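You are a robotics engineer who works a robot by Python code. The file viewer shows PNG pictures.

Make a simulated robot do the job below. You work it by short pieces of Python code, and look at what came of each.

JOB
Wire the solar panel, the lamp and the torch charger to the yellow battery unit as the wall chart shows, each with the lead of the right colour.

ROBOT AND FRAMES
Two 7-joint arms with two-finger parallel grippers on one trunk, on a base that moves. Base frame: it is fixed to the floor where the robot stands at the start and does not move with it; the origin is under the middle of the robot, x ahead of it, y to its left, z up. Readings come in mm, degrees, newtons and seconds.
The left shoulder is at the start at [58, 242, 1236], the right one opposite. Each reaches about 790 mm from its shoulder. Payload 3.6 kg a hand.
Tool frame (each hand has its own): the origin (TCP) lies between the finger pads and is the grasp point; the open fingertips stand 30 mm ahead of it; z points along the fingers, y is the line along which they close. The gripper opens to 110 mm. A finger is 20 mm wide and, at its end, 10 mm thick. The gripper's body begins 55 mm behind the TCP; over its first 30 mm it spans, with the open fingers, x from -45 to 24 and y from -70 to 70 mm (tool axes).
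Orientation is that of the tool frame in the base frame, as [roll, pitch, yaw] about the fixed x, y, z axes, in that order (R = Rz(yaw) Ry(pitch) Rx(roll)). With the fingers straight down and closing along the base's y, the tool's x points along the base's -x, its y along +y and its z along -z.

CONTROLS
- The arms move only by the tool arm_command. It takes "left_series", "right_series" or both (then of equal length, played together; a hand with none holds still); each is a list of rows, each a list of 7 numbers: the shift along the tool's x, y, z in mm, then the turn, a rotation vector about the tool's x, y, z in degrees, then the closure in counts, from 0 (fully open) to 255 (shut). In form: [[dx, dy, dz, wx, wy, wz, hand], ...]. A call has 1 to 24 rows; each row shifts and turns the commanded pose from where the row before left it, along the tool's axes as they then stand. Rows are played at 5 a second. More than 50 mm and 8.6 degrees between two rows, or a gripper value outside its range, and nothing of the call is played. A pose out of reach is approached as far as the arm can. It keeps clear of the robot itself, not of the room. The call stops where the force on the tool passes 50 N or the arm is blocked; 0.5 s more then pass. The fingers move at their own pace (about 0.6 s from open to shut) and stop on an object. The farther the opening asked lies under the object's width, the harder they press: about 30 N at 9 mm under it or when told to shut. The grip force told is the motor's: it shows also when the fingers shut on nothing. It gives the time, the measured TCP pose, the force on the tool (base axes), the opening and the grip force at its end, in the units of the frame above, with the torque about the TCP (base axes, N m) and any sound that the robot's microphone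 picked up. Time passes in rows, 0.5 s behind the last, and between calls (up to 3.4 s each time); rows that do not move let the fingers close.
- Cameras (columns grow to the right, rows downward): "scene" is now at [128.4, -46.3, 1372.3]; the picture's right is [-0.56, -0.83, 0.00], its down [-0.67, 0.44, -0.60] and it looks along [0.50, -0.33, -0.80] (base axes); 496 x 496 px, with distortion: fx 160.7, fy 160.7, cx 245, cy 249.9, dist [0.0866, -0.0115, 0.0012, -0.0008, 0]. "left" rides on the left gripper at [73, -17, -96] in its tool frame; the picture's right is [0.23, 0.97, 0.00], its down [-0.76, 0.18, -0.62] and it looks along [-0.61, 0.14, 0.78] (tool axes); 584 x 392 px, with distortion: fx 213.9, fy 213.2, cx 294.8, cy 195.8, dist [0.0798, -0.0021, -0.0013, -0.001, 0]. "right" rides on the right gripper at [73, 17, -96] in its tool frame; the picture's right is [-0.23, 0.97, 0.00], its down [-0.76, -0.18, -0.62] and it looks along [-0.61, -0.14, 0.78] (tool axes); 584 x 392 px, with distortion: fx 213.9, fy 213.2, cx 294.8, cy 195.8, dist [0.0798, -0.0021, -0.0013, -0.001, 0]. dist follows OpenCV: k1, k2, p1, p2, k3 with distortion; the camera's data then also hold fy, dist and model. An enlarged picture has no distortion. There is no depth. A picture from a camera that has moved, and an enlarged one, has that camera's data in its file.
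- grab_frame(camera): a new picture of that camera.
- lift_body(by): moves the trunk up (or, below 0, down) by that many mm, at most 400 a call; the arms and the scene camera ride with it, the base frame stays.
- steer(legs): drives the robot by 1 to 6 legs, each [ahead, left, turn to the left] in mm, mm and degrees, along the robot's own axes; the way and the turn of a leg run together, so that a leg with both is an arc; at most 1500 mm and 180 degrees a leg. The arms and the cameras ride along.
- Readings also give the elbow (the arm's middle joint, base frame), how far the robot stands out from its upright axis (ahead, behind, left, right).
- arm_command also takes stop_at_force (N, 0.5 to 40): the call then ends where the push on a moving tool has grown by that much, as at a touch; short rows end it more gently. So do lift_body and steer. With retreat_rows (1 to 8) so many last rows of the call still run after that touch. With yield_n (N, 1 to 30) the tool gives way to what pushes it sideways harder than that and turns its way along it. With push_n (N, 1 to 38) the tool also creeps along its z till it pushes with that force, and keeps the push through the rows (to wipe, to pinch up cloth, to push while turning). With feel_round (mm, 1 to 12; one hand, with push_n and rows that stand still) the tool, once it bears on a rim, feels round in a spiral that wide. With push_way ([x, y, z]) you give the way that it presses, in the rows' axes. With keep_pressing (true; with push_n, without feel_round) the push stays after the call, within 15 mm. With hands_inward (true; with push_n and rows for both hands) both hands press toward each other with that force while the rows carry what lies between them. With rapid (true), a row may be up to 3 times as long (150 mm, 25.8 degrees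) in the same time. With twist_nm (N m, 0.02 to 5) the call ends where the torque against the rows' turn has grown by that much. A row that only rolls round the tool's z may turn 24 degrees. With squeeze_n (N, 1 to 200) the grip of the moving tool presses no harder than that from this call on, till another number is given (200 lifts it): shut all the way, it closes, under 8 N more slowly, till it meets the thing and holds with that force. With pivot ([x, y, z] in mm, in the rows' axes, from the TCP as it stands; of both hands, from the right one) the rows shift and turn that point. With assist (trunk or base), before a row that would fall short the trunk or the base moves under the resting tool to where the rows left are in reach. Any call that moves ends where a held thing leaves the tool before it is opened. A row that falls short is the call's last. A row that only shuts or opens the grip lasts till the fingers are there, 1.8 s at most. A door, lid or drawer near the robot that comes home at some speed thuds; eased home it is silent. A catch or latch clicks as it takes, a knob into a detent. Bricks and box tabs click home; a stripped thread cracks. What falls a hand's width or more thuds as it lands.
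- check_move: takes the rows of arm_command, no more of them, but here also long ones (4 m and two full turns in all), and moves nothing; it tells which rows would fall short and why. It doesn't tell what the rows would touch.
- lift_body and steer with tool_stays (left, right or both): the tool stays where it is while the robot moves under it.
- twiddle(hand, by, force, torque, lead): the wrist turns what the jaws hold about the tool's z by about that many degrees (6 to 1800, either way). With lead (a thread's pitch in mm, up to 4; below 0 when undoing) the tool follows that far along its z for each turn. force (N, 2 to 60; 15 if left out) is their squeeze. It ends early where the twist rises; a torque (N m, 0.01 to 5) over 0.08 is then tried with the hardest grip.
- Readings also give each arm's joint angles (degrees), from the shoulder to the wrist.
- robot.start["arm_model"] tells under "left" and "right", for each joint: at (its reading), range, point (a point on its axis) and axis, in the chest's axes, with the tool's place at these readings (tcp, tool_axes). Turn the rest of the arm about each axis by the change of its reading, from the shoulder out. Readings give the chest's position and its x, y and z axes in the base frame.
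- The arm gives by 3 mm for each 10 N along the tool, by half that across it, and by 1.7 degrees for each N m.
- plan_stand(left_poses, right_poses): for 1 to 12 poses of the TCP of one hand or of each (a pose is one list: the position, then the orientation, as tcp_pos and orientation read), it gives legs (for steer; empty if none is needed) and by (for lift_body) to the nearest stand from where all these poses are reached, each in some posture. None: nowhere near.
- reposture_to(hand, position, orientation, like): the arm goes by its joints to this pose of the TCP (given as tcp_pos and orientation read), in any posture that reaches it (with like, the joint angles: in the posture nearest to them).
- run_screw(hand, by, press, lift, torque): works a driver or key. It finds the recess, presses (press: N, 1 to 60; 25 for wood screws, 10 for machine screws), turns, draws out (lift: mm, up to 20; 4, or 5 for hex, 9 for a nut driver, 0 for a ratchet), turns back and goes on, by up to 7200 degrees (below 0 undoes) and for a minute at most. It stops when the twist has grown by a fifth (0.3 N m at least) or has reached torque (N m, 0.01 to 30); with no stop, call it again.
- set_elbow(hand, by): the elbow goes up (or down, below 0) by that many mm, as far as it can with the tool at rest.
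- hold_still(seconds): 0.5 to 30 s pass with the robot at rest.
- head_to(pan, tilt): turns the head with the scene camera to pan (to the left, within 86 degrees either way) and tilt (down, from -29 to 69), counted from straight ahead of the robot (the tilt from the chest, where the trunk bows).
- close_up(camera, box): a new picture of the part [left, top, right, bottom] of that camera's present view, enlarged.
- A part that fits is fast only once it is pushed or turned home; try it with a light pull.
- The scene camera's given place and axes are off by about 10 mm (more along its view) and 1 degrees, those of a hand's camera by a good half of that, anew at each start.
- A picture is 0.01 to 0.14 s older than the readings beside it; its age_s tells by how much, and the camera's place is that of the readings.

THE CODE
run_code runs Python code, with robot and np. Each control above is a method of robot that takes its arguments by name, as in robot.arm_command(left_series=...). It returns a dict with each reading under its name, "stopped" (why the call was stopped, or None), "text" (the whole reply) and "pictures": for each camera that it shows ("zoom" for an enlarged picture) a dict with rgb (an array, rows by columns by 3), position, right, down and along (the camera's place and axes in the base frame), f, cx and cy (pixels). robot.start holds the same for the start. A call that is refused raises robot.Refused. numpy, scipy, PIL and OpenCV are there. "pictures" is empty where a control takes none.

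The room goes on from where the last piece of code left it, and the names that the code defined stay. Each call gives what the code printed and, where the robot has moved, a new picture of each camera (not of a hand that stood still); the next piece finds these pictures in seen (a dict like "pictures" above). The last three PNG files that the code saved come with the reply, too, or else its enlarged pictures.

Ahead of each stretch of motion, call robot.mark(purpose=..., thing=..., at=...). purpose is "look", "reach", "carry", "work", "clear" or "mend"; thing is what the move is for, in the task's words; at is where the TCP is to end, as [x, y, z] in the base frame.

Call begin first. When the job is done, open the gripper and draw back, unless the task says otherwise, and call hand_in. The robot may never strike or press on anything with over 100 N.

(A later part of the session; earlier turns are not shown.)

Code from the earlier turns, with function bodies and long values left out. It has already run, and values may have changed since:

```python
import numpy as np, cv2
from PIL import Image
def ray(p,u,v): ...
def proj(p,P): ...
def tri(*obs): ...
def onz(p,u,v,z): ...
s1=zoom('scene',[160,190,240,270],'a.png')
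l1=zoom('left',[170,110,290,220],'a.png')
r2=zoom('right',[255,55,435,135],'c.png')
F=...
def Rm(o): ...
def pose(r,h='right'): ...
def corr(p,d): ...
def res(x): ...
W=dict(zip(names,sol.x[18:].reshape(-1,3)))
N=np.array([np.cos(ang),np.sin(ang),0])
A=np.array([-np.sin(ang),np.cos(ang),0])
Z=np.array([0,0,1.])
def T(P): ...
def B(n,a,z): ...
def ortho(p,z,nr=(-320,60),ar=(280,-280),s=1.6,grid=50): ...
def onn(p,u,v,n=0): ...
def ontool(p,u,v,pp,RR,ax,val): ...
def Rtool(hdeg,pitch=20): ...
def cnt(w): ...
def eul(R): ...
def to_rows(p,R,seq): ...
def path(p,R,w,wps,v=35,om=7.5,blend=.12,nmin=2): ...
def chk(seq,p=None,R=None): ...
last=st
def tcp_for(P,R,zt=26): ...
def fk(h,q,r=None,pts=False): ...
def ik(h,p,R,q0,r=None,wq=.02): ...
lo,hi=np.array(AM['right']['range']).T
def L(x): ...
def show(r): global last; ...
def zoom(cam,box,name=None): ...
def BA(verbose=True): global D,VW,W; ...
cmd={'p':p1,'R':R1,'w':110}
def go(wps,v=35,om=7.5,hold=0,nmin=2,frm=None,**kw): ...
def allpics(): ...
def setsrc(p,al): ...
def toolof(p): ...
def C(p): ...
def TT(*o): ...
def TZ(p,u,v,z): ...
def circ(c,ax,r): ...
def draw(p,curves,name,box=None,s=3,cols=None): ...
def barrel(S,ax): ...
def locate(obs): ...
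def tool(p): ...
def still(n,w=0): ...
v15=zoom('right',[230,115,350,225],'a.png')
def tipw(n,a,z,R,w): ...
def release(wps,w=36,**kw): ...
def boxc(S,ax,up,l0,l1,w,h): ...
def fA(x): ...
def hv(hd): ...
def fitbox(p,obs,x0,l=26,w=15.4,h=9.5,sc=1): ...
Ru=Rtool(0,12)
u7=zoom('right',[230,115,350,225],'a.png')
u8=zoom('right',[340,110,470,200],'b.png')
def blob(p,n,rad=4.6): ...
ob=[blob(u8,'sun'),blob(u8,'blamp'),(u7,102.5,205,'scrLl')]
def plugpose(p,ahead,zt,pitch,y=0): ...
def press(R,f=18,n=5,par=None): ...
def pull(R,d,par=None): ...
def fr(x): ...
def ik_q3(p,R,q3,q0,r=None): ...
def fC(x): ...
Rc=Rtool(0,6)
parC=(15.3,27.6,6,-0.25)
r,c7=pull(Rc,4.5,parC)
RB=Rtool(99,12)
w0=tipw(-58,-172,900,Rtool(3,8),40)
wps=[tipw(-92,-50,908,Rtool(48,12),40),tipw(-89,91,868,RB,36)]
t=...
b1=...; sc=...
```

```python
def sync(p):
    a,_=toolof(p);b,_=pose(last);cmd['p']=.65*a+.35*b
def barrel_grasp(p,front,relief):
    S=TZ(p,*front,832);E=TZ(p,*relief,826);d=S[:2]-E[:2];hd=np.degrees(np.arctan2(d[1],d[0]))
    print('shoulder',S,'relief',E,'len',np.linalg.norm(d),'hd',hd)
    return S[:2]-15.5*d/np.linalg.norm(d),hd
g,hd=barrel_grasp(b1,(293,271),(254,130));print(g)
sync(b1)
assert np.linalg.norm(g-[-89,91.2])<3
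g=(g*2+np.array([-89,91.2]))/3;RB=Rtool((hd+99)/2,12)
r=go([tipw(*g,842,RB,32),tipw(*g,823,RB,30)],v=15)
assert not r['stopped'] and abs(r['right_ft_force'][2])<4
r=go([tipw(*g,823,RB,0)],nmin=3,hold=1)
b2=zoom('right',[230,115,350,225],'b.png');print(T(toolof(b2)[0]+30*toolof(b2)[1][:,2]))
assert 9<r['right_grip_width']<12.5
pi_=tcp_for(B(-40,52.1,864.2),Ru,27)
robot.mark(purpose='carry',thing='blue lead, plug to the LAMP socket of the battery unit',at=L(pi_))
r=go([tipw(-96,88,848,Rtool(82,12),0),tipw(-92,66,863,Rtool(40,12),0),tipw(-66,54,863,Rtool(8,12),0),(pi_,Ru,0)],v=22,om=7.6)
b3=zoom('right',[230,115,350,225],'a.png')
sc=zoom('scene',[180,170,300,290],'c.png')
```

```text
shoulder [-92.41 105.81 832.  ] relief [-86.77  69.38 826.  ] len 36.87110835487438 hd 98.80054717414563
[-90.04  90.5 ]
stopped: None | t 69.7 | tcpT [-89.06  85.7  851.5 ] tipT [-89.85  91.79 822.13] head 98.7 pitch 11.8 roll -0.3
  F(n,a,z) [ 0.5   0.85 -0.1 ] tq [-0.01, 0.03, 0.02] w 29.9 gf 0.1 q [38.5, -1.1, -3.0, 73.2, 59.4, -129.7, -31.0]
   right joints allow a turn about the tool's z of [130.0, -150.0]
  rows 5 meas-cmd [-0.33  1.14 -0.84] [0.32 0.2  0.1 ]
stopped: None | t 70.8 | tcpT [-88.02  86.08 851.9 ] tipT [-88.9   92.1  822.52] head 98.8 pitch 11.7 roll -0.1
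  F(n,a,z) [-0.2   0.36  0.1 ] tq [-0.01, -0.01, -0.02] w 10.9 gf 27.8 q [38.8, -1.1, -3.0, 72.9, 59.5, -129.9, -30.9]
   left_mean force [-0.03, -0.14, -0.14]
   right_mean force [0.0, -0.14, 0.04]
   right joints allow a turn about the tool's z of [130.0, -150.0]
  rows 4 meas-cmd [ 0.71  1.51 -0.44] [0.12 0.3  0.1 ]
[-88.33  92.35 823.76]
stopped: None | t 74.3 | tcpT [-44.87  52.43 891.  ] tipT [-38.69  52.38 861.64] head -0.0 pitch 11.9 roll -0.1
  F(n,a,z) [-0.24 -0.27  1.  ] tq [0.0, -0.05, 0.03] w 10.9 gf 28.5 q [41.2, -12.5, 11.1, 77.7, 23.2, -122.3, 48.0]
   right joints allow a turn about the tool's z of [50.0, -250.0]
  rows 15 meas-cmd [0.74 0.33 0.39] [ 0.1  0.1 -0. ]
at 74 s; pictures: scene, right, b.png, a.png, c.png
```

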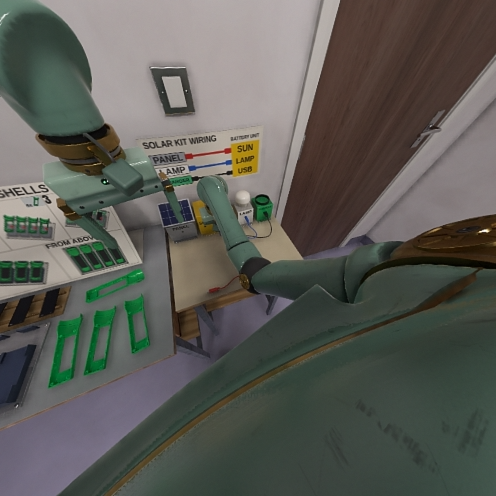

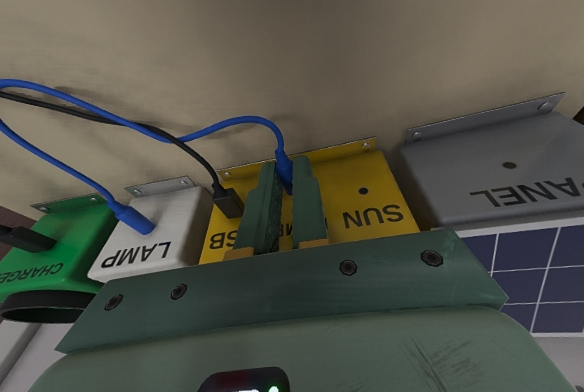

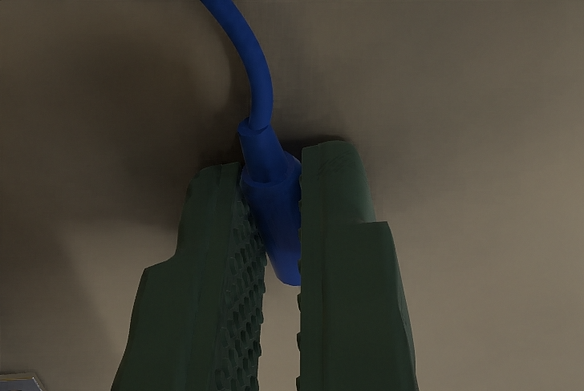

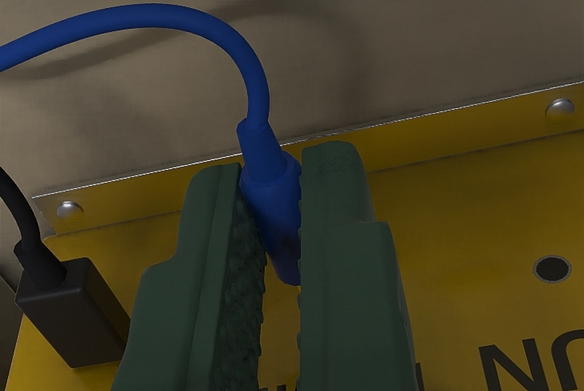

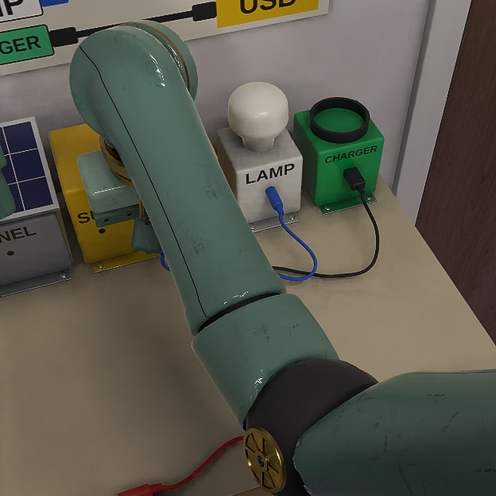

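```python
b4=zoom('right',[400,80,570,190],'c.png')
print(proj(C(b4),[W[k] for k in ('panel','scrPl','scrPr')]))
pb=blob(b4,'panel',5.2);sb=blob(b3,'sun');print(pb[1:],sb[1:])
F['panel'].append(pb[:3]);F['sun']+=[sb[:3],ob[0][:3]];F['blamp'].append(ob[1][:3])
F['scrBl']+=[(b3,560,111),(u8,419.5,98)];F['scrBr'].append((b3,69,212));F['scrLl'].append((u7,102.5,205))
BA()
pp6,RR6=toolof(b2);Sx=onz(C(b2),292,286,832)-6*Z;v=RR6.T@(Sx-pp6);print('shoulder in tool',v)
t=np.radians(12);parB=(-v[0]/np.cos(t),v[2]+v[0]*np.tan(t),12,0.1);print(parB)
def barrel(S,ax): return [circ(S+ax*d,ax,r) for d,r in [(9,2.75),(0,6),(-24.5,6),(-27,4.9),(-37,3.1)]]
S,ax,up=plugpose(b3,*parB);print('tip',T(S+9*ax),T(W['blamp']))
draw(b3,barrel(S,ax),'a.png',(200,90,380,320),s=4)
S,ax,up=plugpose(v15,15.5,27.7,20,0.1);print('first plug, seated',T(S),T(W['lamp']))
draw(v15,barrel(S,ax),'b.png',(200,90,380,320),s=4)
```

```text
[[393.42 299.12]
 [483.8  102.44]
 [ 80.01 185.14]]
(np.float64(385.0532994923858), np.float64(304.68908629441626), 'panel') (np.float64(551.8648208469056), np.float64(268.6302931596091), 'sun')
cost 44.91935972036936
scene [ 1.05  8.18  1.   -0.47  0.59  0.55] [2.81 2.23 1.33 0.22 0.25 0.14]
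right [ 4.64 -3.04 -5.31 -0.31 -0.03  0.28] [0.47 0.64 0.57 0.1  0.11 0.1 ]
left [ 0.54  1.21 12.6   0.33 -0.22 -0.71] [1.02 0.99 1.42 0.18 0.19 0.14]
('left', 0.0) [-0.06 -0.08  0.01  0.01 -0.01 -0.01]
('right', 0.0) [ 0.05  0.38 -0.02 -0.12  0.    0.06]
('right', 2.4) [ 0.11 -0.25  0.24  0.06 -0.    0.02]
('right', 5.2) [ 0.1   0.24 -0.11 -0.01  0.01  0.  ]
('right', 15.9) [-0.57 -0.07 -0.16  0.01 -0.07 -0.  ]
('right', 19.6) [-0.    0.45  0.06 -0.04  0.   -0.01]
('right', 27.2) [-0.13  0.48 -0.16 -0.01  0.02 -0.04]
('right', 35.9) [ 0.28 -0.19  0.05  0.01  0.03 -0.05]
('right', 74.3) [-0.03 -0.86 -0.03  0.09 -0.01  0.02]
('scene', 0.0) [-0.03  0.12  0.06 -0.02 -0.    0.01]
panel [ -4.69 196.51 865.09]
sun [ -4.74 103.61 864.88]
blamp [ -4.72  51.64 864.83]
usb [ -4.29  -0.21 864.39]
lamp [ -4.16 -81.28 864.37]
chg [  -5.11 -174.99  864.67]
scrLl [-11.85 -57.28 822.41]
scrLr [ -11.64 -105.38  822.47]
scrCl [ -11.72 -149.19  822.46]
scrBl [-11.48 115.66 822.5 ]
scrBr [-11.71 -12.47 822.52]
scrPl [-11.08 237.64 822.4 ]
scrPr [-11.54 155.12 822.46]
scrCr [ -11.73 -200.94  822.42]
flCl [ -18.3  -141.48  821.49]
flCr [ -18.55 -208.23  821.46]
shoulder in tool [-17.35  -3.26  31.34]
(np.float64(17.74133794562019), np.float64(27.655473060057265), 12, 0.1)
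tip [-11.79  52.76 863.92] [ -4.72  51.64 864.83]
first plug, seated [ -4.29 -81.17 864.72] [ -4.16 -81.28 864.37]
at 74 s; pictures: c.png, a.png, b.png
```

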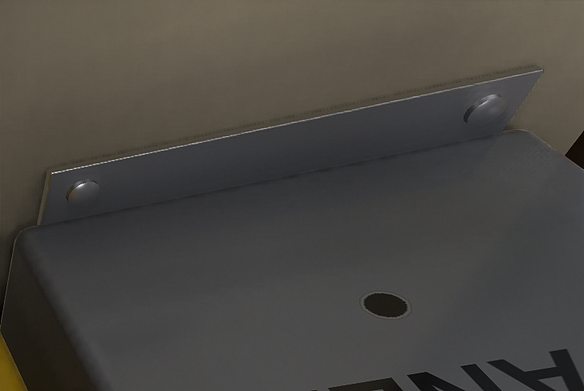

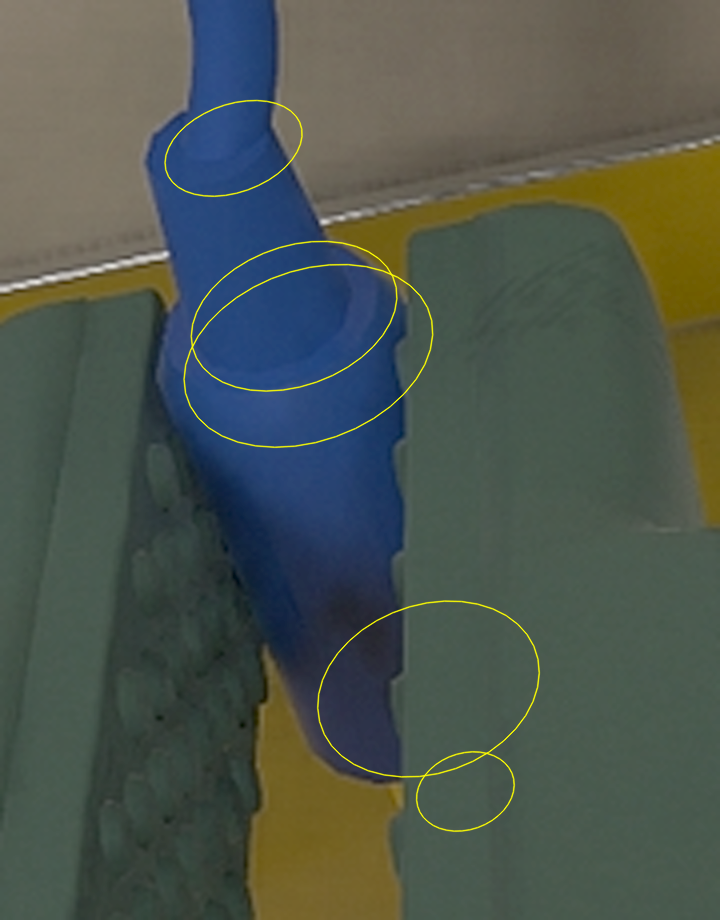

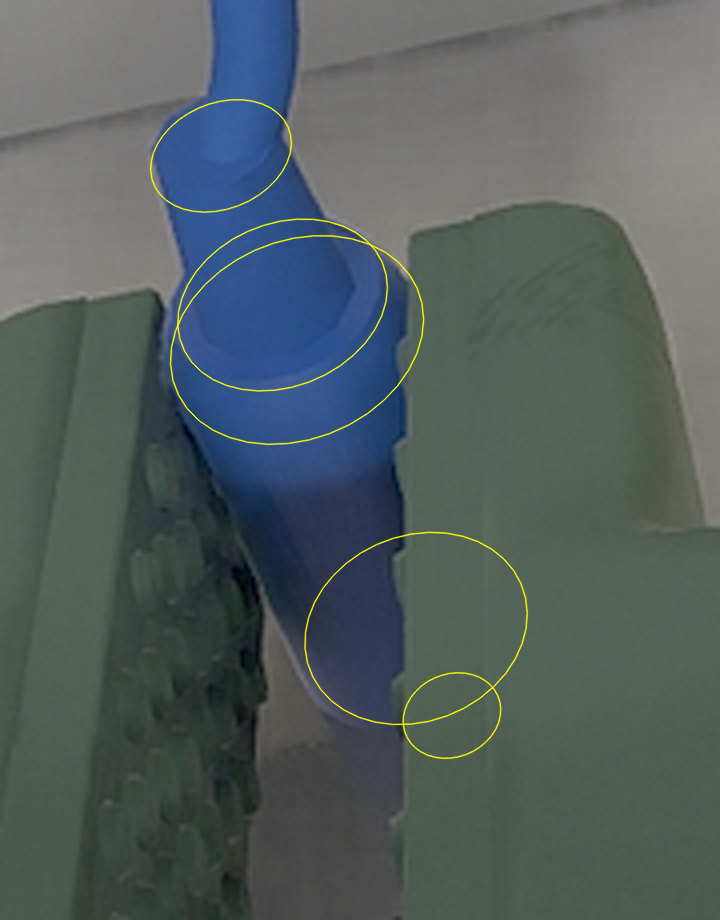

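```python
parB=(17.1,26.8,12,-0.25)
def feed(z,par,sock,R,thing,tl=9):
    S,ax,up=plugpose(z,*par);tip=S+tl*ax;e=T(W[sock])-T(tip);print('tip',T(tip),'err',e)
    c0=cmd['p'].copy();lat=e[1]*A+e[2]*Z
    robot.mark(purpose='work',thing=thing,at=L(c0+lat+(e[0]+tl)*N))
    r=go([(c0+lat+max(2,e[0]-6)*N,R,0),(c0+lat+(e[0]+tl)*N,R,0)],v=2,stop_at_force=7)
    z2=zoom('right',[230,115,350,225],'b.png');S=T(plugpose(z2,*par)[0]);print('shoulder',S)
    return r,z2,T(W[sock])[0]-S[0]
r,b5,gap=feed(b3,parB,'blamp',Ru,'blue plug into the LAMP socket of the battery unit');print(gap)
if gap<5.5:
    r,b6=press(Ru,par=parB)
```

```text
tip [-12.61  52.41 864.76] err [ 7.89 -0.77  0.08]
stopped: stopped in row 10 (right hand): the force on the tool changed by as much as was asked; the commanded pose now lies on the row's line, as far along as the tool got | t 76.8 | tcpT [-30.4   50.85 889.9 ] tipT [-24.37  50.81 860.51] head 0.1 pitch 11.6 roll -0.1
  F(n,a,z) [-2.15 -0.46 -0.7 ] tq [0.02, 0.07, 0.0] w 10.9 gf 27.7 q [43.9, -11.0, 11.1, 72.9, 23.2, -120.1, 47.6]
   right joints allow a turn about the tool's z of [80.0, -250.0]
   stopped in row 10 (right hand) the force on the tool changed by as much as was asked; the commanded pose now lies on the row's line, as far along as the tool got
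  rows 10 meas-cmd [-1.68 -0.48 -0.79] [ 0.08  0.4  -0.1 ]
time_s: 76.8
left_tcp_pos: [411.6, -18.8, 1154.6]
left_orientation: [-180.0, 0.1, -180.0]
left_ft_force: [0.9, 0.6, -0.7]
left_ft_torque: [0.01, -0.01, 0.0]
left_grip_width: 109.9
left_grasp_force: 0.2
left_joint angles: [124.7, 8.6, -103.4, 94.4, -91.3, 96.1, -129.1]
left_elbow: [334.7, 262.0, 1377.6]
right_tcp_pos: [587.3, -227.7, 889.9]
right_orientation: [-179.9, 11.6, 165.4]
right_ft_force: [
shoulder [ -7.72  50.96 863.72]
2.9978866188204325
stopped: None | t 78.2 | tcpT [-27.16  51.91 889.5 ] tipT [-21.13  51.98 860.11] head 0.2 pitch 11.6 roll 0.1
  F(n,a,z) [-9.21 -0.35 -1.1 ] tq [0.05, 0.25, 0.01] w 10.9 gf 27.3 q [44.7, -10.5, 11.0, 71.4, 23.2, -119.2, 47.4]
   left_mean force [-0.17, -0.01, 0.12]
   right_mean force [-9.27, 1.13, -0.33]
   right joints allow a turn about the tool's z of [140.0, -250.0]
   heard snap
shoulder [ -4.43  52.84 864.87]
at 78 s; pictures: scene, right, b.png, a.png
```

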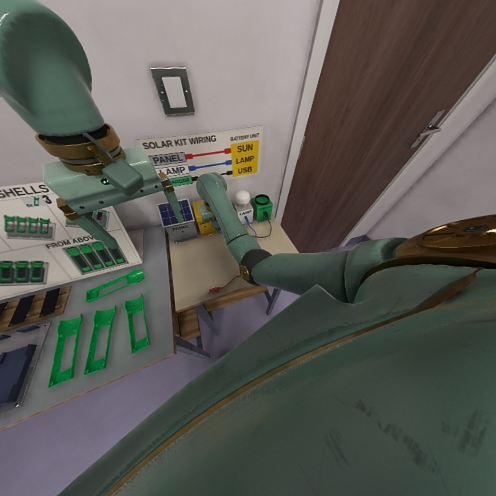

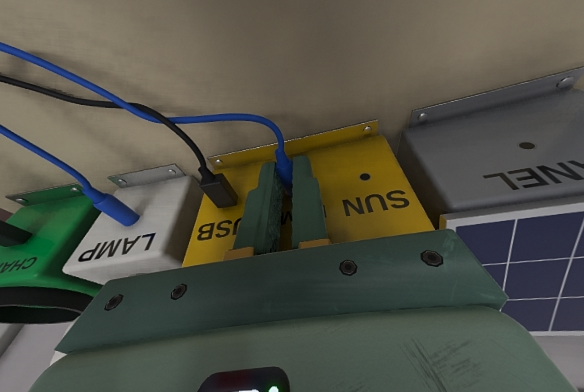

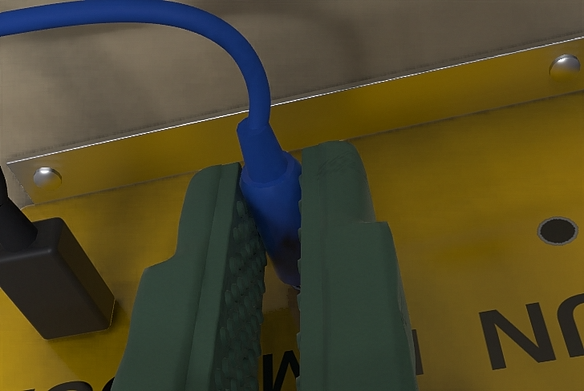

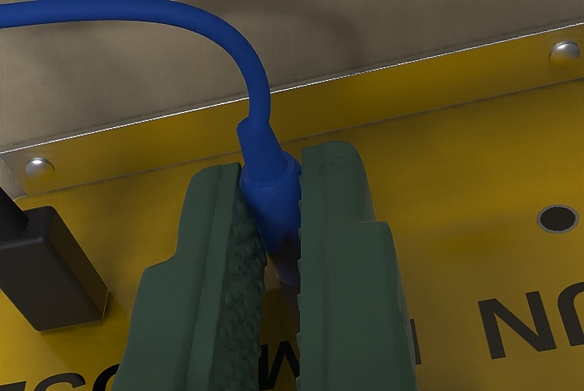

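```python
robot.mark(purpose='work',thing='blue plug in the battery unit, light pull check',at=L(pose(last)[0]))
full=dict(seen['right']);full['cam']='right';full['rd']=last
r,b7=pull(Ru,4.3,parB)
print(locate([blob(b7,'sun')]),T(plugpose(b7,*parB)[0]))
print('panel corner',TT((full,440,215),(s1,211,191),(l1,191,290)))
print('red L',TZ(r2,529,185.5,826.5),TZ(r2,466,184,826.5),TZ(r2,540,185.5,826.5),'red R',TZ(r2,48,181,826.5),TZ(r2,109,181,826.5),'edge',TZ(r2,300,135,820.5))
RR_=Rtool(90,16);Rp=Rtool(0,16)
w0=tipw(-60,54,900,Rtool(4,13),36)
seq=path(*pose(last),36,[w0,tipw(-190,105,900,Rtool(55,16),36),tipw(-274,138,868,RR_,36)])
print(chk(seq+[tipw(-274,138,823,RR_,0),tipw(-240,165,862,Rtool(70,16),0),tipw(-120,196,862,Rtool(20,16),0),tipw(-40,196,862,Rp,0),tipw(-15,196,862,Rp,0),tipw(-70,190,900,Rp,0),tipw(-235,-25,880,Rtool(-125,12),0),tipw(-235,-25,823,Rtool(-125,12),0)]))
```

```text
stopped: None | t 79.0 | tcpT [-27.14  51.81 889.3 ] tipT [-20.9   51.99 859.96] head 0.3 pitch 12.0 roll 0.3
  F(n,a,z) [ 1.11  0.09 -1.  ] tq [0.04, 0.04, -0.03] w 10.9 gf 28.4 q [44.1, -10.6, 10.9, 72.6, 23.2, -119.1, 47.3]
   right joints allow a turn about the tool's z of [140.0, -250.0]
shoulder [ -4.6   51.74 862.64]
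(array([ 0.32,  0.77, -0.04, -0.02,  0.01,  0.01]), np.float64(0.266063140298427)) [ -4.04  51.93 863.32]
panel corner (array([  2.51, 137.72, 901.88]), array([0.95, 0.43, 0.93]))
red L [-278.71  155.27  826.5 ] [-278.7  115.2  826.5] [-278.86  162.22  826.5 ] red R [-274.63 -147.69  826.5 ] [-275.47 -109.48  826.5 ] edge [-302.78    7.21  820.5 ]
right hand would fall short: row 22, 23 (row 22: joint 3, 7 at its end (1 is at the shoulder); short by 117.0 mm and 56.0 degrees; another posture of the arm reaches the last pose; with assist the robot looks for a place from which the rows are in reach)
at 79 s; pictures: scene, a.png
```

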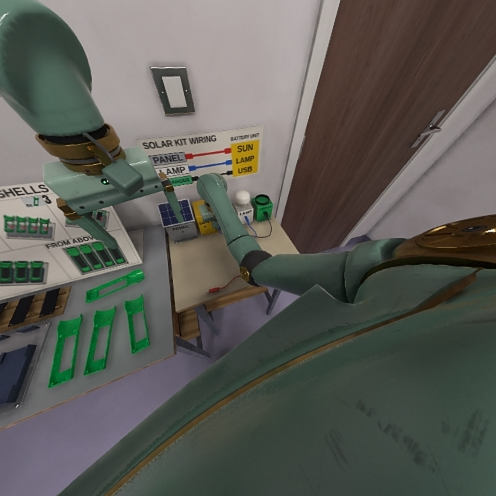

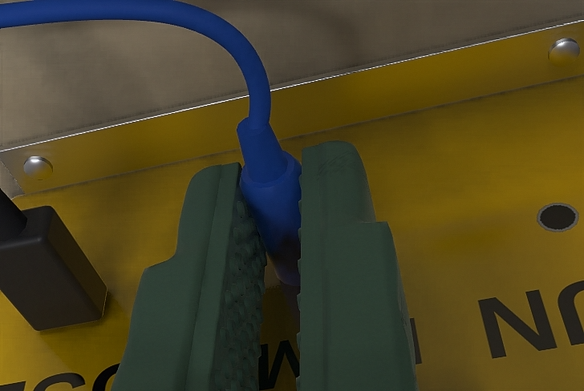

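```python
for pt in (12,8):
    RRr=Rtool(-90,pt);Rs=Rtool(0,pt)
    w0=tipw(-60,50,902,Rtool(-4,12),36)
    seq=path(*pose(last),36,[w0,tipw(-190,-50,905,Rtool(-55,pt),36),tipw(-275,-132,868,RRr,36)],om=8)
    s2_=[tipw(-275,-132,823,RRr,0),tipw(-165,-110,890,Rtool(-62,pt),0),tipw(-85,-10,930,Rtool(-32,pt),0),tipw(-50,85,905,Rtool(-5,pt),0),tipw(-40,104,862,Rs,0),tipw(-18,104,862,Rs,0)]
    print(pt,len(seq),chk(seq+s2_))
    for hd in (140,180):
        s3=[tipw(-70,110,905,Rs,0),tipw(-180,130,905,Rtool(90,12),0),tipw(-265,120,870,Rtool(hd,12),0),tipw(-265,120,823,Rtool(hd,12),0),tipw(-190,170,862,Rtool(90,12),0),tipw(-40,196,862,Ru,0),tipw(-15,196,862,Ru,0)]
        print('   ',hd,chk(seq[1::2]+s2_+s3))
```

```text
12 14 right hand would fall short: row 10, 11, 12, 13, 14, 15, 16 (row 10: joint 3, 7 at its end (1 is at the shoulder); short by 5.0 mm and 2.0 degrees; another posture of the arm reaches the last pose; with assist the robot looks for a place from which the rows are in reach)
    140 right hand would fall short: row 5, 6, 7, 8, 9 (row 5: joint 3, 7 at its end (1 is at the shoulder); short by 7.0 mm and 2.0 degrees; another posture of the arm reaches the last pose; with assist the robot looks for a place from which the rows are in reach)
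    180 right hand would fall short: row 5, 6, 7, 8, 9, 16 (row 5: joint 3, 7 at its end (1 is at the shoulder); short by 7.0 mm and 2.0 degrees; another posture of the arm reaches the last pose; with assist the robot looks for a place from which the rows are in reach)
8 14 right hand would fall short: row 11, 12, 13, 14, 15, 16 (row 11: joint 3, 7 at its end (1 is at the shoulder); short by 15.0 mm and 5.0 degrees; another posture of the arm reaches the last pose; with assist the robot looks for a place from which the rows are in reach)
    140 right hand would fall short: row 6, 7, 8, 9 (row 6: joint 3, 7 at its end (1 is at the shoulder); short by 42.0 mm and 13.0 degrees; another posture of the arm reaches the last pose; with assist the robot looks for a place from which the rows are in reach)
    180 right hand would fall short: row 6, 7, 8, 9, 16 (row 6: joint 3, 7 at its end (1 is at the shoulder); short by 42.0 mm and 13.0 degrees; another posture of the arm reaches the last pose; with assist the robot looks for a place from which the rows are in reach)
at 79 s; pictures: scene
```

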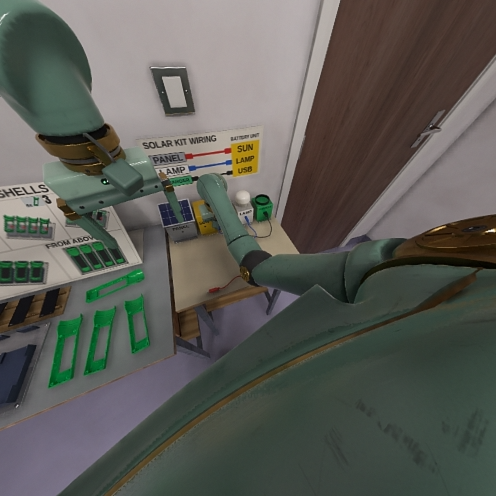

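```python
def sweep(p,R,q0,rng_=range(-140,110,20)):
    q=np.array(q0,float)
    for q3 in rng_:
        q,e=ik_q3(p,R,q3,q);ok=(q>=lo).all() and (q<=hi).all() and e<1
        print('  ',np.round(q),round(e,1),np.round(fk('right',q,pts=True)[2][3]),'OK' if ok else '')
for nm_,(p,R,_) in {'redR 12':tipw(-275,-132,823,Rtool(-90,12),0),'redR 12 up':tipw(-275,-132,865,Rtool(-90,12),0),'redR 0':tipw(-275,-132,823,Rtool(-90,0),0),'redR 0 up':tipw(-275,-132,865,Rtool(-90,0),0)}.items():
    print(nm_);sweep(p,R,[100,55,-140,120,110,-70,170],range(-140,60,20))
for nm_,(p,R,_) in {'redL 180':tipw(-265,120,823,Rtool(180,6),0),'trail -125':tipw(-210,10,823,Rtool(-125,3),0)}.items():
    print(nm_);sweep(p,R,[90,30,-140,100,100,-60,-60 if '180' in nm_ else 220],range(-140,90,20))
```

```text
redR 12
   [ 100.   60. -140.  125.   82.  -76.  200.] 0.0 [ 232. -501. 1227.] 
   [  84.   66. -120.  125.   83.  -86.  199.] 0.0 [ 202. -516. 1191.] 
   [  67.   68. -100.  125.   84.  -95.  198.] 0.0 [ 180. -521. 1164.] 
   [  50.   68.  -80.  125.   85. -102.  197.] 0.0 [ 160. -521. 1138.] 
   [  33.   66.  -60.  125.   86. -110.  196.] 0.0 [ 139. -516. 1109.] 
   [  17.   60.  -40.  125.   87. -121.  196.] 0.0 [ 112. -501. 1071.] 
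   [   4.   46.  -20.  125.   88. -140.  195.] 0.0 [  77. -459. 1012.] 
   [  -2.   19.    0.  125.   96. -177.  198.] 0.0 [  47. -345.  941.] 
   [   4.  -13.   20.  125.   90. -207.  188.] 0.0 [  74. -183.  929.] 
   [  17.  -33.   40.  125.   93. -236.  187.] 0.0 [131. -85. 975.] 
redR 12 up
   [ 108.   64. -140.  130.   89.  -82.  200.] 0.0 [ 215. -513. 1246.] 
   [  91.   69. -120.  130.   91.  -92.  200.] 0.0 [ 191. -524. 1211.] 
   [  74.   71. -100.  130.   92. -100.  200.] 0.0 [ 173. -528. 1184.] 
   [  56.   71.  -80.  130.   93. -107.  200.] 0.0 [ 158. -528. 1159.] 
   [  38.   69.  -60.  130.   95. -116.  201.] 0.0 [ 142. -524. 1131.] 
   [  22.   64.  -40.  130.   97. -127.  202.] 0.0 [ 122. -512. 1093.] 
   [   8.   51.  -20.  130.  104. -150.  207.] 0.0 [  93. -476. 1032.] 
   [   2.   38.   -7.  131.  121. -180.  222.] 9.3 [  68. -430.  987.] 
   [  -2.   31.   -1.  132.  115. -180.  213.] 25.4 [  50. -402.  968.] 
   [  22.  -35.   40.  130.   81. -227.  175.] 0.0 [152. -79. 986.] 
redR 0
   [ 101.   71. -140.  125.   79.  -63.  185.] 0.0 [ 180. -530. 1225.] 
   [  85.   75. -120.  125.   80.  -70.  183.] 0.0 [ 159. -536. 1201.] 
   [  67.   77. -100.  125.   81.  -75.  182.] 0.0 [ 143. -538. 1183.] 
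   [ 49.  77. -80. 125.  82. -80. 181.] 0.0 [ 130. -538. 1166.] 
   [ 31.  75. -60. 125.  83. -85. 181.] 0.0 [ 116. -536. 1147.] 
   [ 14.  71. -40. 125.  84. -93. 180.] 0.0 [  98. -530. 1120.] 
   [   0.   61.  -20.  125.   85. -106.  178.] 0.0 [  69. -508. 1073.] 
   [  -6.   36.   -0.  125.   87. -135.  176.] 0.0 [  34. -427.  985.] 
   [   0.    2.   20.  125.   94. -180.  177.] 0.3 [  53. -261.  924.] 
   [  14.  -23.   40.  125.   91. -208.  170.] 0.0 [ 123. -138.  948.] 
redR 0 up
   [ 110.   76. -140.  130.   87.  -71.  184.] 0.0 [ 156. -539. 1237.] 
   [  92.   79. -120.  130.   88.  -77.  183.] 0.0 [ 141. -543. 1216.] 
   [  74.   80. -100.  130.   88.  -81.  183.] 0.0 [ 132. -544. 1201.] 
   [ 55.  80. -80. 130.  89. -85. 183.] 0.0 [ 123. -544. 1187.] 
   [ 37.  79. -60. 130.  90. -90. 183.] 0.0 [ 114. -543. 1171.] 
   [ 19.  76. -40. 130.  91. -96. 183.] 0.0 [ 102. -539. 1149.] 
   [   4.   67.  -20.  130.   93. -108.  183.] 0.0 [  81. -525. 1105.] 
   [  -3.   43.   -0.  130.  101. -142.  188.] 0.0 [  49. -454. 1007.] 
   [  -3.   25.   10.  131.  122. -180.  205.] 10.9 [  42. -378.  955.] 
   [  -4.   19.   15.  131.  117. -180.  197.] 28.3 [  35. -349.  943.] 
redL 180
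   [ 104.   13. -140.  104.  108.  -47.  -71.] 0.0 [ 366. -296. 1259.] OK
   [  90.   25. -120.  104.  101.  -70.  -65.] 0.0 [ 349. -350. 1191.] OK
   [  74.   30. -100.  104.   98.  -89.  -62.] 0.0 [ 321. -372. 1127.] OK
   [  58.   30.  -80.  104.   97. -108.  -59.] 0.0 [ 287. -372. 1067.] OK
   [  43.   25.  -60.  104.   96. -127.  -57.] 0.0 [ 245. -350. 1010.] OK
   [  29.   13.  -40.  104.   96. -152.  -54.] 0.0 [ 196. -296.  961.] OK
   [  18.   -3.  -22.  104.   96. -180.  -51.] 4.7 [ 147. -212.  938.] 
   [  13.  -30.    0.  104.   84. -206.  -57.] 0.0 [120. -87. 971.] 
   [  18.  -49.   20.  104.   84. -234.  -54.] 0.0 [ 127.  -12. 1035.] 
   [  29.  -60.   40.  104.   83. -251.  -52.] 0.0 [ 144.   20. 1087.] 
   [  43.  -66.   60.  104.   82. -262.  -50.] 0.0 [ 160.   33. 1124.] 
   [  58.  -68.   80.  104.   81. -271.  -49.] 0.0 [ 175.   37. 1153.] 
trail -125
   [ 104.   33. -140.  107.   99.  -55.  227.] 0.0 [ 329. -397. 1251.] 
   [  90.   42. -120.  107.   96.  -73.  229.] 0.0 [ 302. -433. 1197.] 
   [  75.   46. -100.  107.   95.  -88.  230.] 0.0 [ 277. -447. 1147.] 
   [  60.   46.  -80.  107.   94. -101.  231.] 0.0 [ 251. -447. 1100.] 
   [  45.   42.  -60.  107.   93. -116.  232.] 0.0 [ 223. -433. 1052.] 
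   [  31.   33.  -40.  107.   92. -134.  233.] 0.0 [ 192. -397. 1000.] 
   [  21.   17.  -20.  107.   91. -158.  234.] 0.0 [ 160. -323.  952.] 
   [  16.   -6.    0.  107.   89. -189.  235.] 0.0 [ 143. -208.  937.] 
   [  21.  -28.   20.  107.   88. -218.  236.] 0.0 [ 155. -102.  973.] 
   [  31.  -43.   40.  107.   87. -240.  237.] 0.0 [ 180.  -42. 1027.] 
   [  45.  -51.   60.  107.   86. -255.  238.] 0.0 [ 204.  -15. 1076.] 
   [  60.  -54.   80.  107.   86. -268.  239.] 0.0 [ 227.   -5. 1118.]
at 79 s; pictures: none, as the robot has not moved
```

```python
RL=Rtool(90,12)
w0=tipw(-60,54,900,Rtool(4,12),36)
seq=path(*pose(last),36,[w0,tipw(-190,105,900,Rtool(55,12),36),tipw(-278.5,139,866,RL,36)],om=8)
s2_=[tipw(-278.5,139,823,RL,0),tipw(-235,160,860,Rtool(72,12),0),tipw(-130,140,866,Rtool(30,12),0),tipw(-40,104,862,Ru,0),tipw(-18,104,862,Ru,0)]
print(len(seq),chk(seq+s2_))
for n_,a_,hd in ((-225,-50,225),(-235,-50,245)):
    s3=[tipw(-70,104,905,Ru,0),tipw(-170,60,915,Rtool(100,10),0),tipw(n_,a_,870,Rtool(hd,8),0),tipw(n_,a_,823,Rtool(hd,8),0),tipw(-235,70,862,Rtool(170,8),0),tipw(-190,180,862,Rtool(90,8),0),tipw(-40,196,862,Rtool(0,8),0),tipw(-12,196,862,Rtool(0,8),0)]
    print('   ',hd,chk(seq[1::2]+s2_+s3))
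```

```text
14 every row is in reach
    225 every row is in reach
    245 every row is in reach
at 79 s; pictures: scene
```

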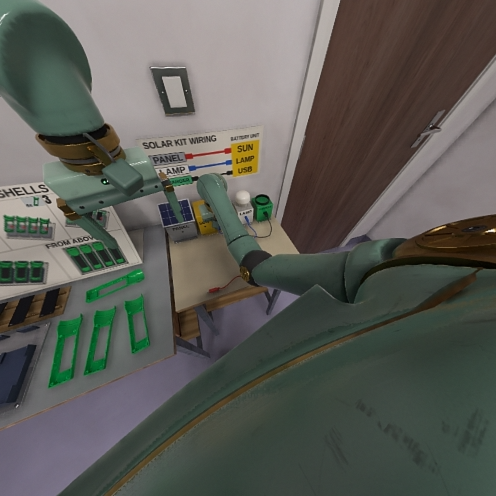

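```python
r,b8=pull(Ru,1.1,parB)
fn=np.array(r['right_ft_force'])@N
print(locate([blob(b8,'sun')]),T(plugpose(b8,*parB)[0]))
assert fn>2
cmd.update(p=tool(b8)[0]-fn/2.6*N,R=Ru,w=0)
robot.mark(purpose='clear',thing='blue plug in the battery unit',at=L(w0[0]))
r=release([w0],w=32,v=25)
assert not r['stopped']
robot.mark(purpose='reach',thing='red lead, left plug',at=L(tipw(-278.5,139,823,RL,36)[0]))
r=go([tipw(-190,105,900,Rtool(55,12),36),tipw(-278.5,139,866,RL,36)],v=35,om=8)
d1=zoom('right',[215,70,365,190],'a.png')
sc=zoom('scene',[170,170,300,300],'b.png')
print(r['right_elbow'],T(toolof(d1)[0]+30*toolof(d1)[1][:,2]))
```

```text
stopped: None | t 79.6 | tcpT [-27.23  51.78 889.2 ] tipT [-20.79  51.9  859.9 ] head 0.1 pitch 12.4 roll 0.2
  F(n,a,z) [ 5.94  0.63 -2.7 ] tq [-0.01, -0.07, 0.01] w 10.9 gf 28.1 q [43.8, -10.6, 10.8, 72.9, 23.2, -118.9, 47.2]
   right joints allow a turn about the tool's z of [90.0, -250.0]
shoulder [ -3.56  51.26 864.18]
(array([ 0.37, -0.95, -0.2 ,  0.03,  0.01, -0.01]), np.float64(0.4155248284315446)) [ -4.26  51.86 863.54]
stopped: None | t 82.2 | tcpT [-67.06  53.85 930.7 ] tipT [-60.78  54.19 901.37] head 4.1 pitch 12.1 roll -0.2
  F(n,a,z) [ 0.03 -0.1   0.3 ] tq [-0.02, 0.01, -0.01] w 35.8 gf 0.2 q [40.1, -15.0, 10.5, 88.1, 30.1, -136.2, 50.7]
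   right joints allow a turn about the tool's z of [20.0, -260.0]
  rows 5 meas-cmd [-0.84  0.28  1.36] [ 0.18 -0.1  -0.1 ]
stopped: None | t 86.3 | tcpT [-279.93  132.29  895.8 ] tipT [-279.81  138.64  866.48] head 90.2 pitch 12.2 roll -0.3
  F(n,a,z) [ 0.73 -0.02  0.1 ] tq [0.01, 0.0, -0.01] w 35.8 gf 0.1 q [39.1, 29.0, -56.0, 118.9, 88.3, -119.8, 32.4]
   right joints allow a turn about the tool's z of [140.0, -200.0]
  rows 12 meas-cmd [-1.43 -0.47  0.46] [ 0.24 -0.2  -0.29]
[223.5, -370.4, 1007.2] [-278.78  138.92  866.23]
at 86 s; pictures: scene, right, a.png, b.png
```

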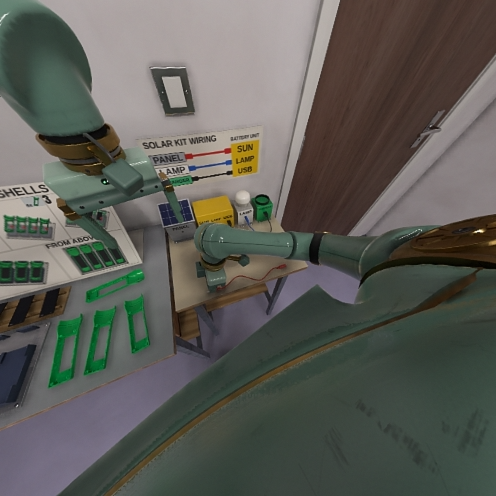

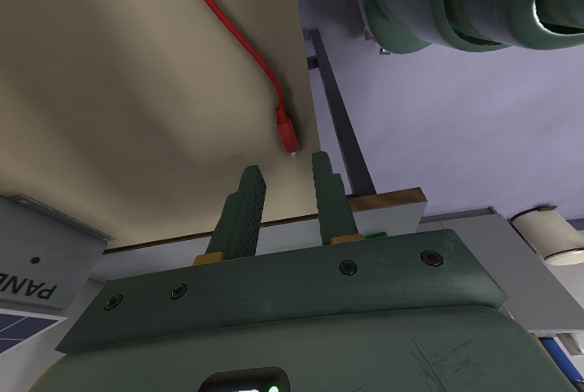

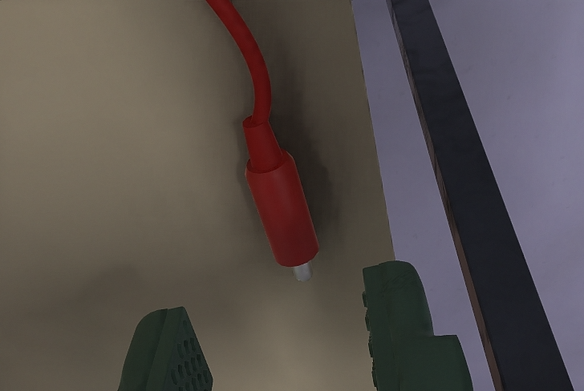

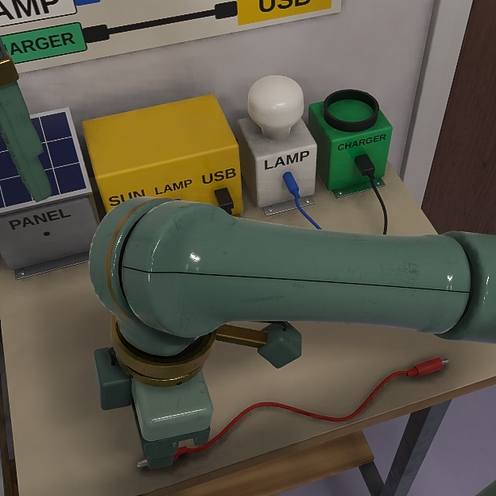

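```python
g,hd=barrel_grasp(d1,(297,266),(256,121));print(g)
sync(d1)
assert np.linalg.norm(g-[-278.5,139])<4
RL=Rtool(hd,12)
r=go([tipw(*g,842,RL,32),tipw(*g,823.2,RL,30)],v=15)
assert not r['stopped'] and abs(r['right_ft_force'][2])<4
r=go([tipw(*g,823.2,RL,0)],nmin=3,hold=1)
d2=zoom('right',[230,115,350,225],'b.png');print(T(toolof(d2)[0]+30*toolof(d2)[1][:,2]))
assert 9<r['right_grip_width']<12.5
pi_=tcp_for(B(-41,103.6,864.8),Ru,27)
robot.mark(purpose='carry',thing='red lead, plug to the SUN socket',at=L(pi_))
r=go([tipw(-258,152,850,Rtool(82,12),0),tipw(-200,170,864,Rtool(58,12),0),tipw(-115,150,866,Rtool(26,12),0),tipw(-66,110,864,Rtool(6,12),0),(pi_,Ru,0)],v=24,om=7.6)
d3=zoom('right',[230,115,350,225],'a.png')
sc=zoom('scene',[170,180,300,310],'c.png')
```

```text
shoulder [-279.67  151.56  832.  ] relief [-279.43  114.87  826.  ] len 36.69637928021702 hd 90.36144607555178
[-279.57  136.06]
stopped: None | t 87.6 | tcpT [-278.81  129.18  852.  ] tipT [-278.85  135.42  822.66] head 90.4 pitch 12.0 roll 0.0
  F(n,a,z) [-0.48 -0.54 -0.2 ] tq [-0.01, 0.0, -0.01] w 29.7 gf 0.1 q [33.0, 27.9, -54.7, 113.8, 79.3, -113.3, 23.1]
   right joints allow a turn about the tool's z of [160.0, -200.0]
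  rows 4 meas-cmd [ 0.72 -0.65 -0.54] [-0.01 -0.   -0.04]
stopped: None | t 89.0 | tcpT [-280.46  129.57  851.7 ] tipT [-280.56  135.81  822.36] head 90.4 pitch 12.0 roll 0.1
  F(n,a,z) [-0.36 -0.2  -0.4 ] tq [0.0, 0.01, 0.01] w 10.5 gf 26.4 q [33.1, 28.0, -54.7, 113.9, 79.6, -113.4, 23.3]
   left_mean force [-0.17, 0.08, -0.09]
   right_mean force [0.11, 0.06, 0.42]
   right joints allow a turn about the tool's z of [160.0, -200.0]
  rows 4 meas-cmd [-0.93 -0.26 -0.84] [-0.11  0.   -0.04]
[-278.89  136.62  822.6 ]
stopped: None | t 92.2 | tcpT [-46.69 102.3  892.  ] tipT [-40.35 102.22 862.68] head 0.2 pitch 12.2 roll -0.2
  F(n,a,z) [-0.22  0.05 -0.4 ] tq [0.01, 0.0, -0.03] w 10.5 gf 26.3 q [53.3, 15.4, -43.0, 72.4, 68.7, -114.3, 85.1]
   right joints allow a turn about the tool's z of [120.0, -260.0]
  rows 14 meas-cmd [-0.07 -1.3   0.79] [ 0.16 -0.2  -0.2 ]
at 92 s; pictures: scene, right, b.png, a.png, c.png
```

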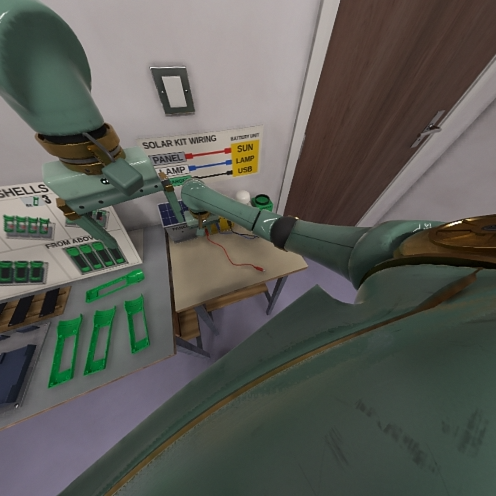

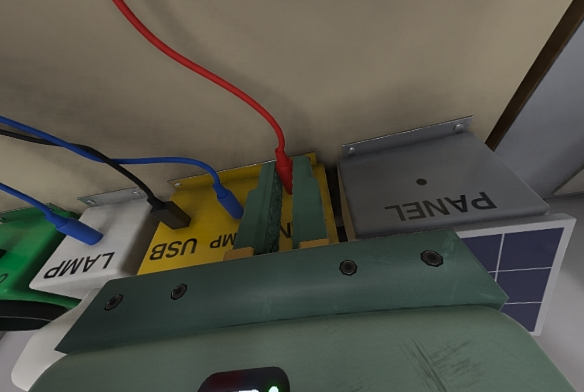

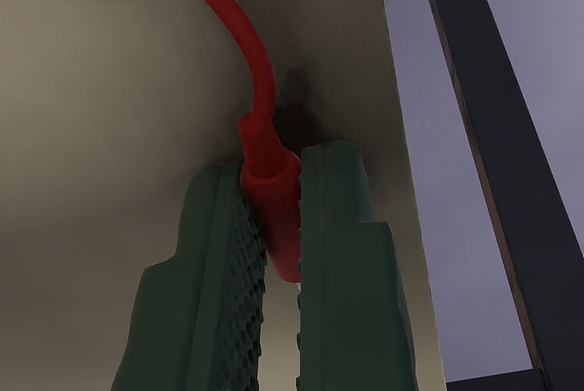

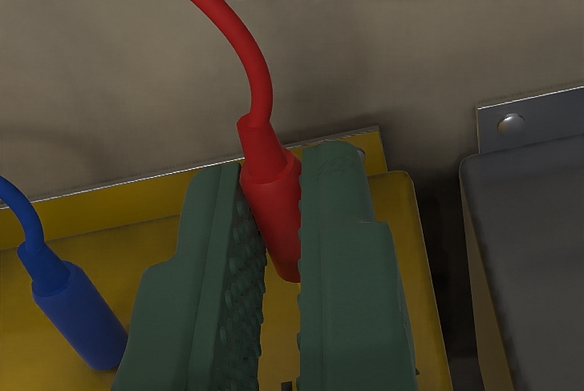

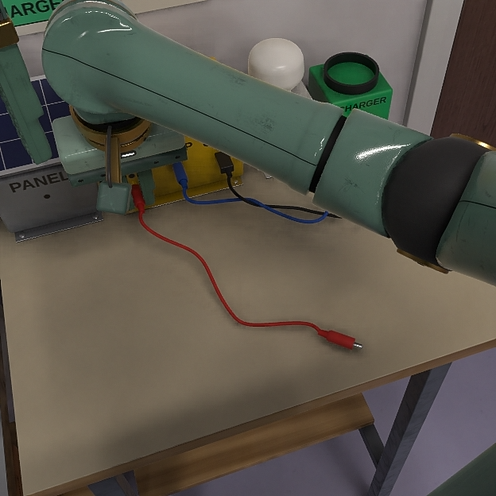

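```python
d4=zoom('right',[335,105,485,205],'b.png')
d5=zoom('right',[70,150,220,250],'c.png')
print(proj(C(d4),[W[k] for k in ('panel','scrPl','scrPr')]),proj(C(d5),[W[k] for k in ('scrBr','scrLl','scrLr')]))
print(locate([blob(b6,'sun'),(b6,565,55,'scrBl'),(b6,39,170,'scrBr')]),'blue seated',T(plugpose(b6,*parB)[0]),T(W['blamp']))
parR=(15.6,26.4,12,-0.1)
S,ax,up=plugpose(d3,*parR);print('tip',T(S+9*ax),T(W['sun']))
draw(d3,barrel(S,ax),'a.png',(200,90,380,320),s=4)
```

```text
[[342.59 300.  ]
 [472.66  94.59]
 [ 75.55 174.94]] [[400.51 137.12]
 [246.09 168.24]
 [ 90.96 201.  ]]
(array([-1.01, -0.95,  0.69,  0.05, -0.05,  0.06]), np.float64(1.9223911868257153)) blue seated [ -4.83  51.82 863.55] [ -4.72  51.64 864.83]
tip [-16.38 104.41 866.3 ] [ -4.74 103.61 864.88]
at 92 s; pictures: b.png, c.png, a.png
```

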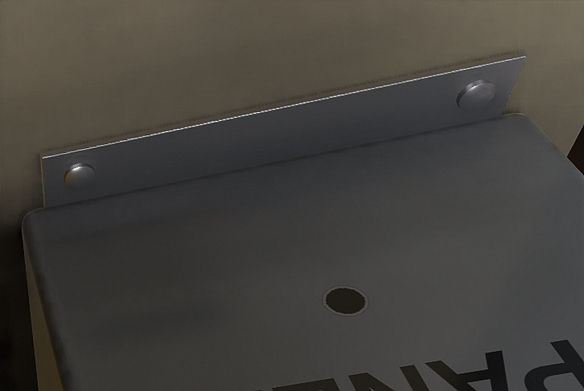

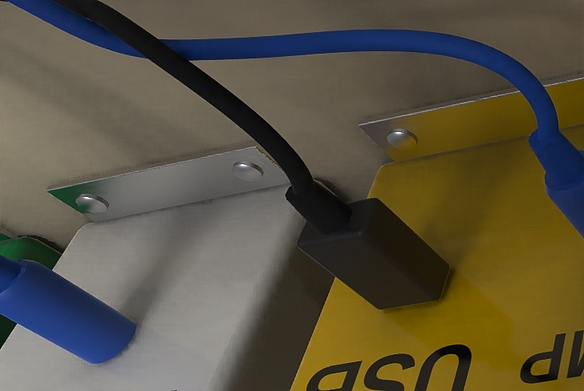

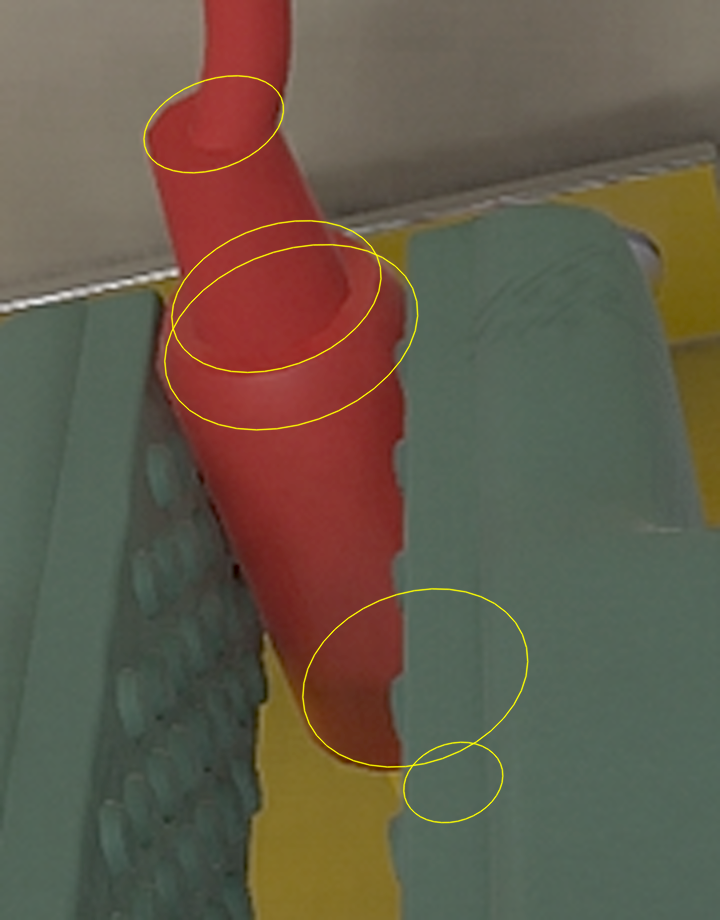

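```python
print(locate([blob(d4,'panel',5.0),(d4,476,97,'scrPl'),(d4,79.5,176,'scrPr'),(d5,402,140,'scrBr'),(d5,247,172,'scrLl'),(d5,92,204,'scrLr')]))
parR=(15.8,26.3,12,-0.2)
r,d6,gap=feed(d3,parR,'sun',Ru,'red plug into the SUN socket');print(gap)
if gap<5.5:
    r,d7=press(Ru,par=parR)
```

```text
(array([-0.74, -0.34,  0.27,  0.06,  0.04,  0.08]), np.float64(4.734543911860434))
tip [-16.44 103.74 865.83] err [11.71 -0.13 -0.95]
stopped: stopped in row 11 (right hand): the force on the tool changed by as much as was asked; the commanded pose now lies on the row's line, as far along as the tool got | t 95.0 | tcpT [-31.36 104.15 891.5 ] tipT [-25.22 103.95 862.13] head 0.0 pitch 11.8 roll -0.4
  F(n,a,z) [-1.39 -1.81  1.4 ] tq [-0.02, 0.0, -0.04] w 10.4 gf 26.3 q [55.6, 14.0, -42.9, 66.5, 67.5, -111.2, 81.1]
   right joints allow a turn about the tool's z of [130.0, -250.0]
   stopped in row 11 (right hand) the force on the tool changed by as much as was asked; the commanded pose now lies on the row's line, as far along as the tool got
  rows 12 meas-cmd [-5.45  0.69  1.24] [ 0.38  0.2  -0.1 ]
time_s: 95.0
left_tcp_pos: [412.3, -17.8, 1154.7]
left_orientation: [-180.0, 0.1, -180.0]
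left_ft_force: [0.2, 0.7, 0.2]
left_ft_torque: [0.01, 0.01, 0.01]
left_grip_width: 109.9
left_grasp_force: 0.1
left_joint angles: [124.7, 8.6, -103.4, 94.4, -91.2, 96.2, -129.1]
left_elbow: [336.9, 262.5, 1381.8]
right_tcp_pos: [599.9, -175.9, 891.5]
right_orientation: [-179.6, 11.8, 165.4]
right_ft_force: [-
shoulder [-10.25 103.49 865.03]
5.514541405294802
at 95 s; pictures: scene, right, b.png
```

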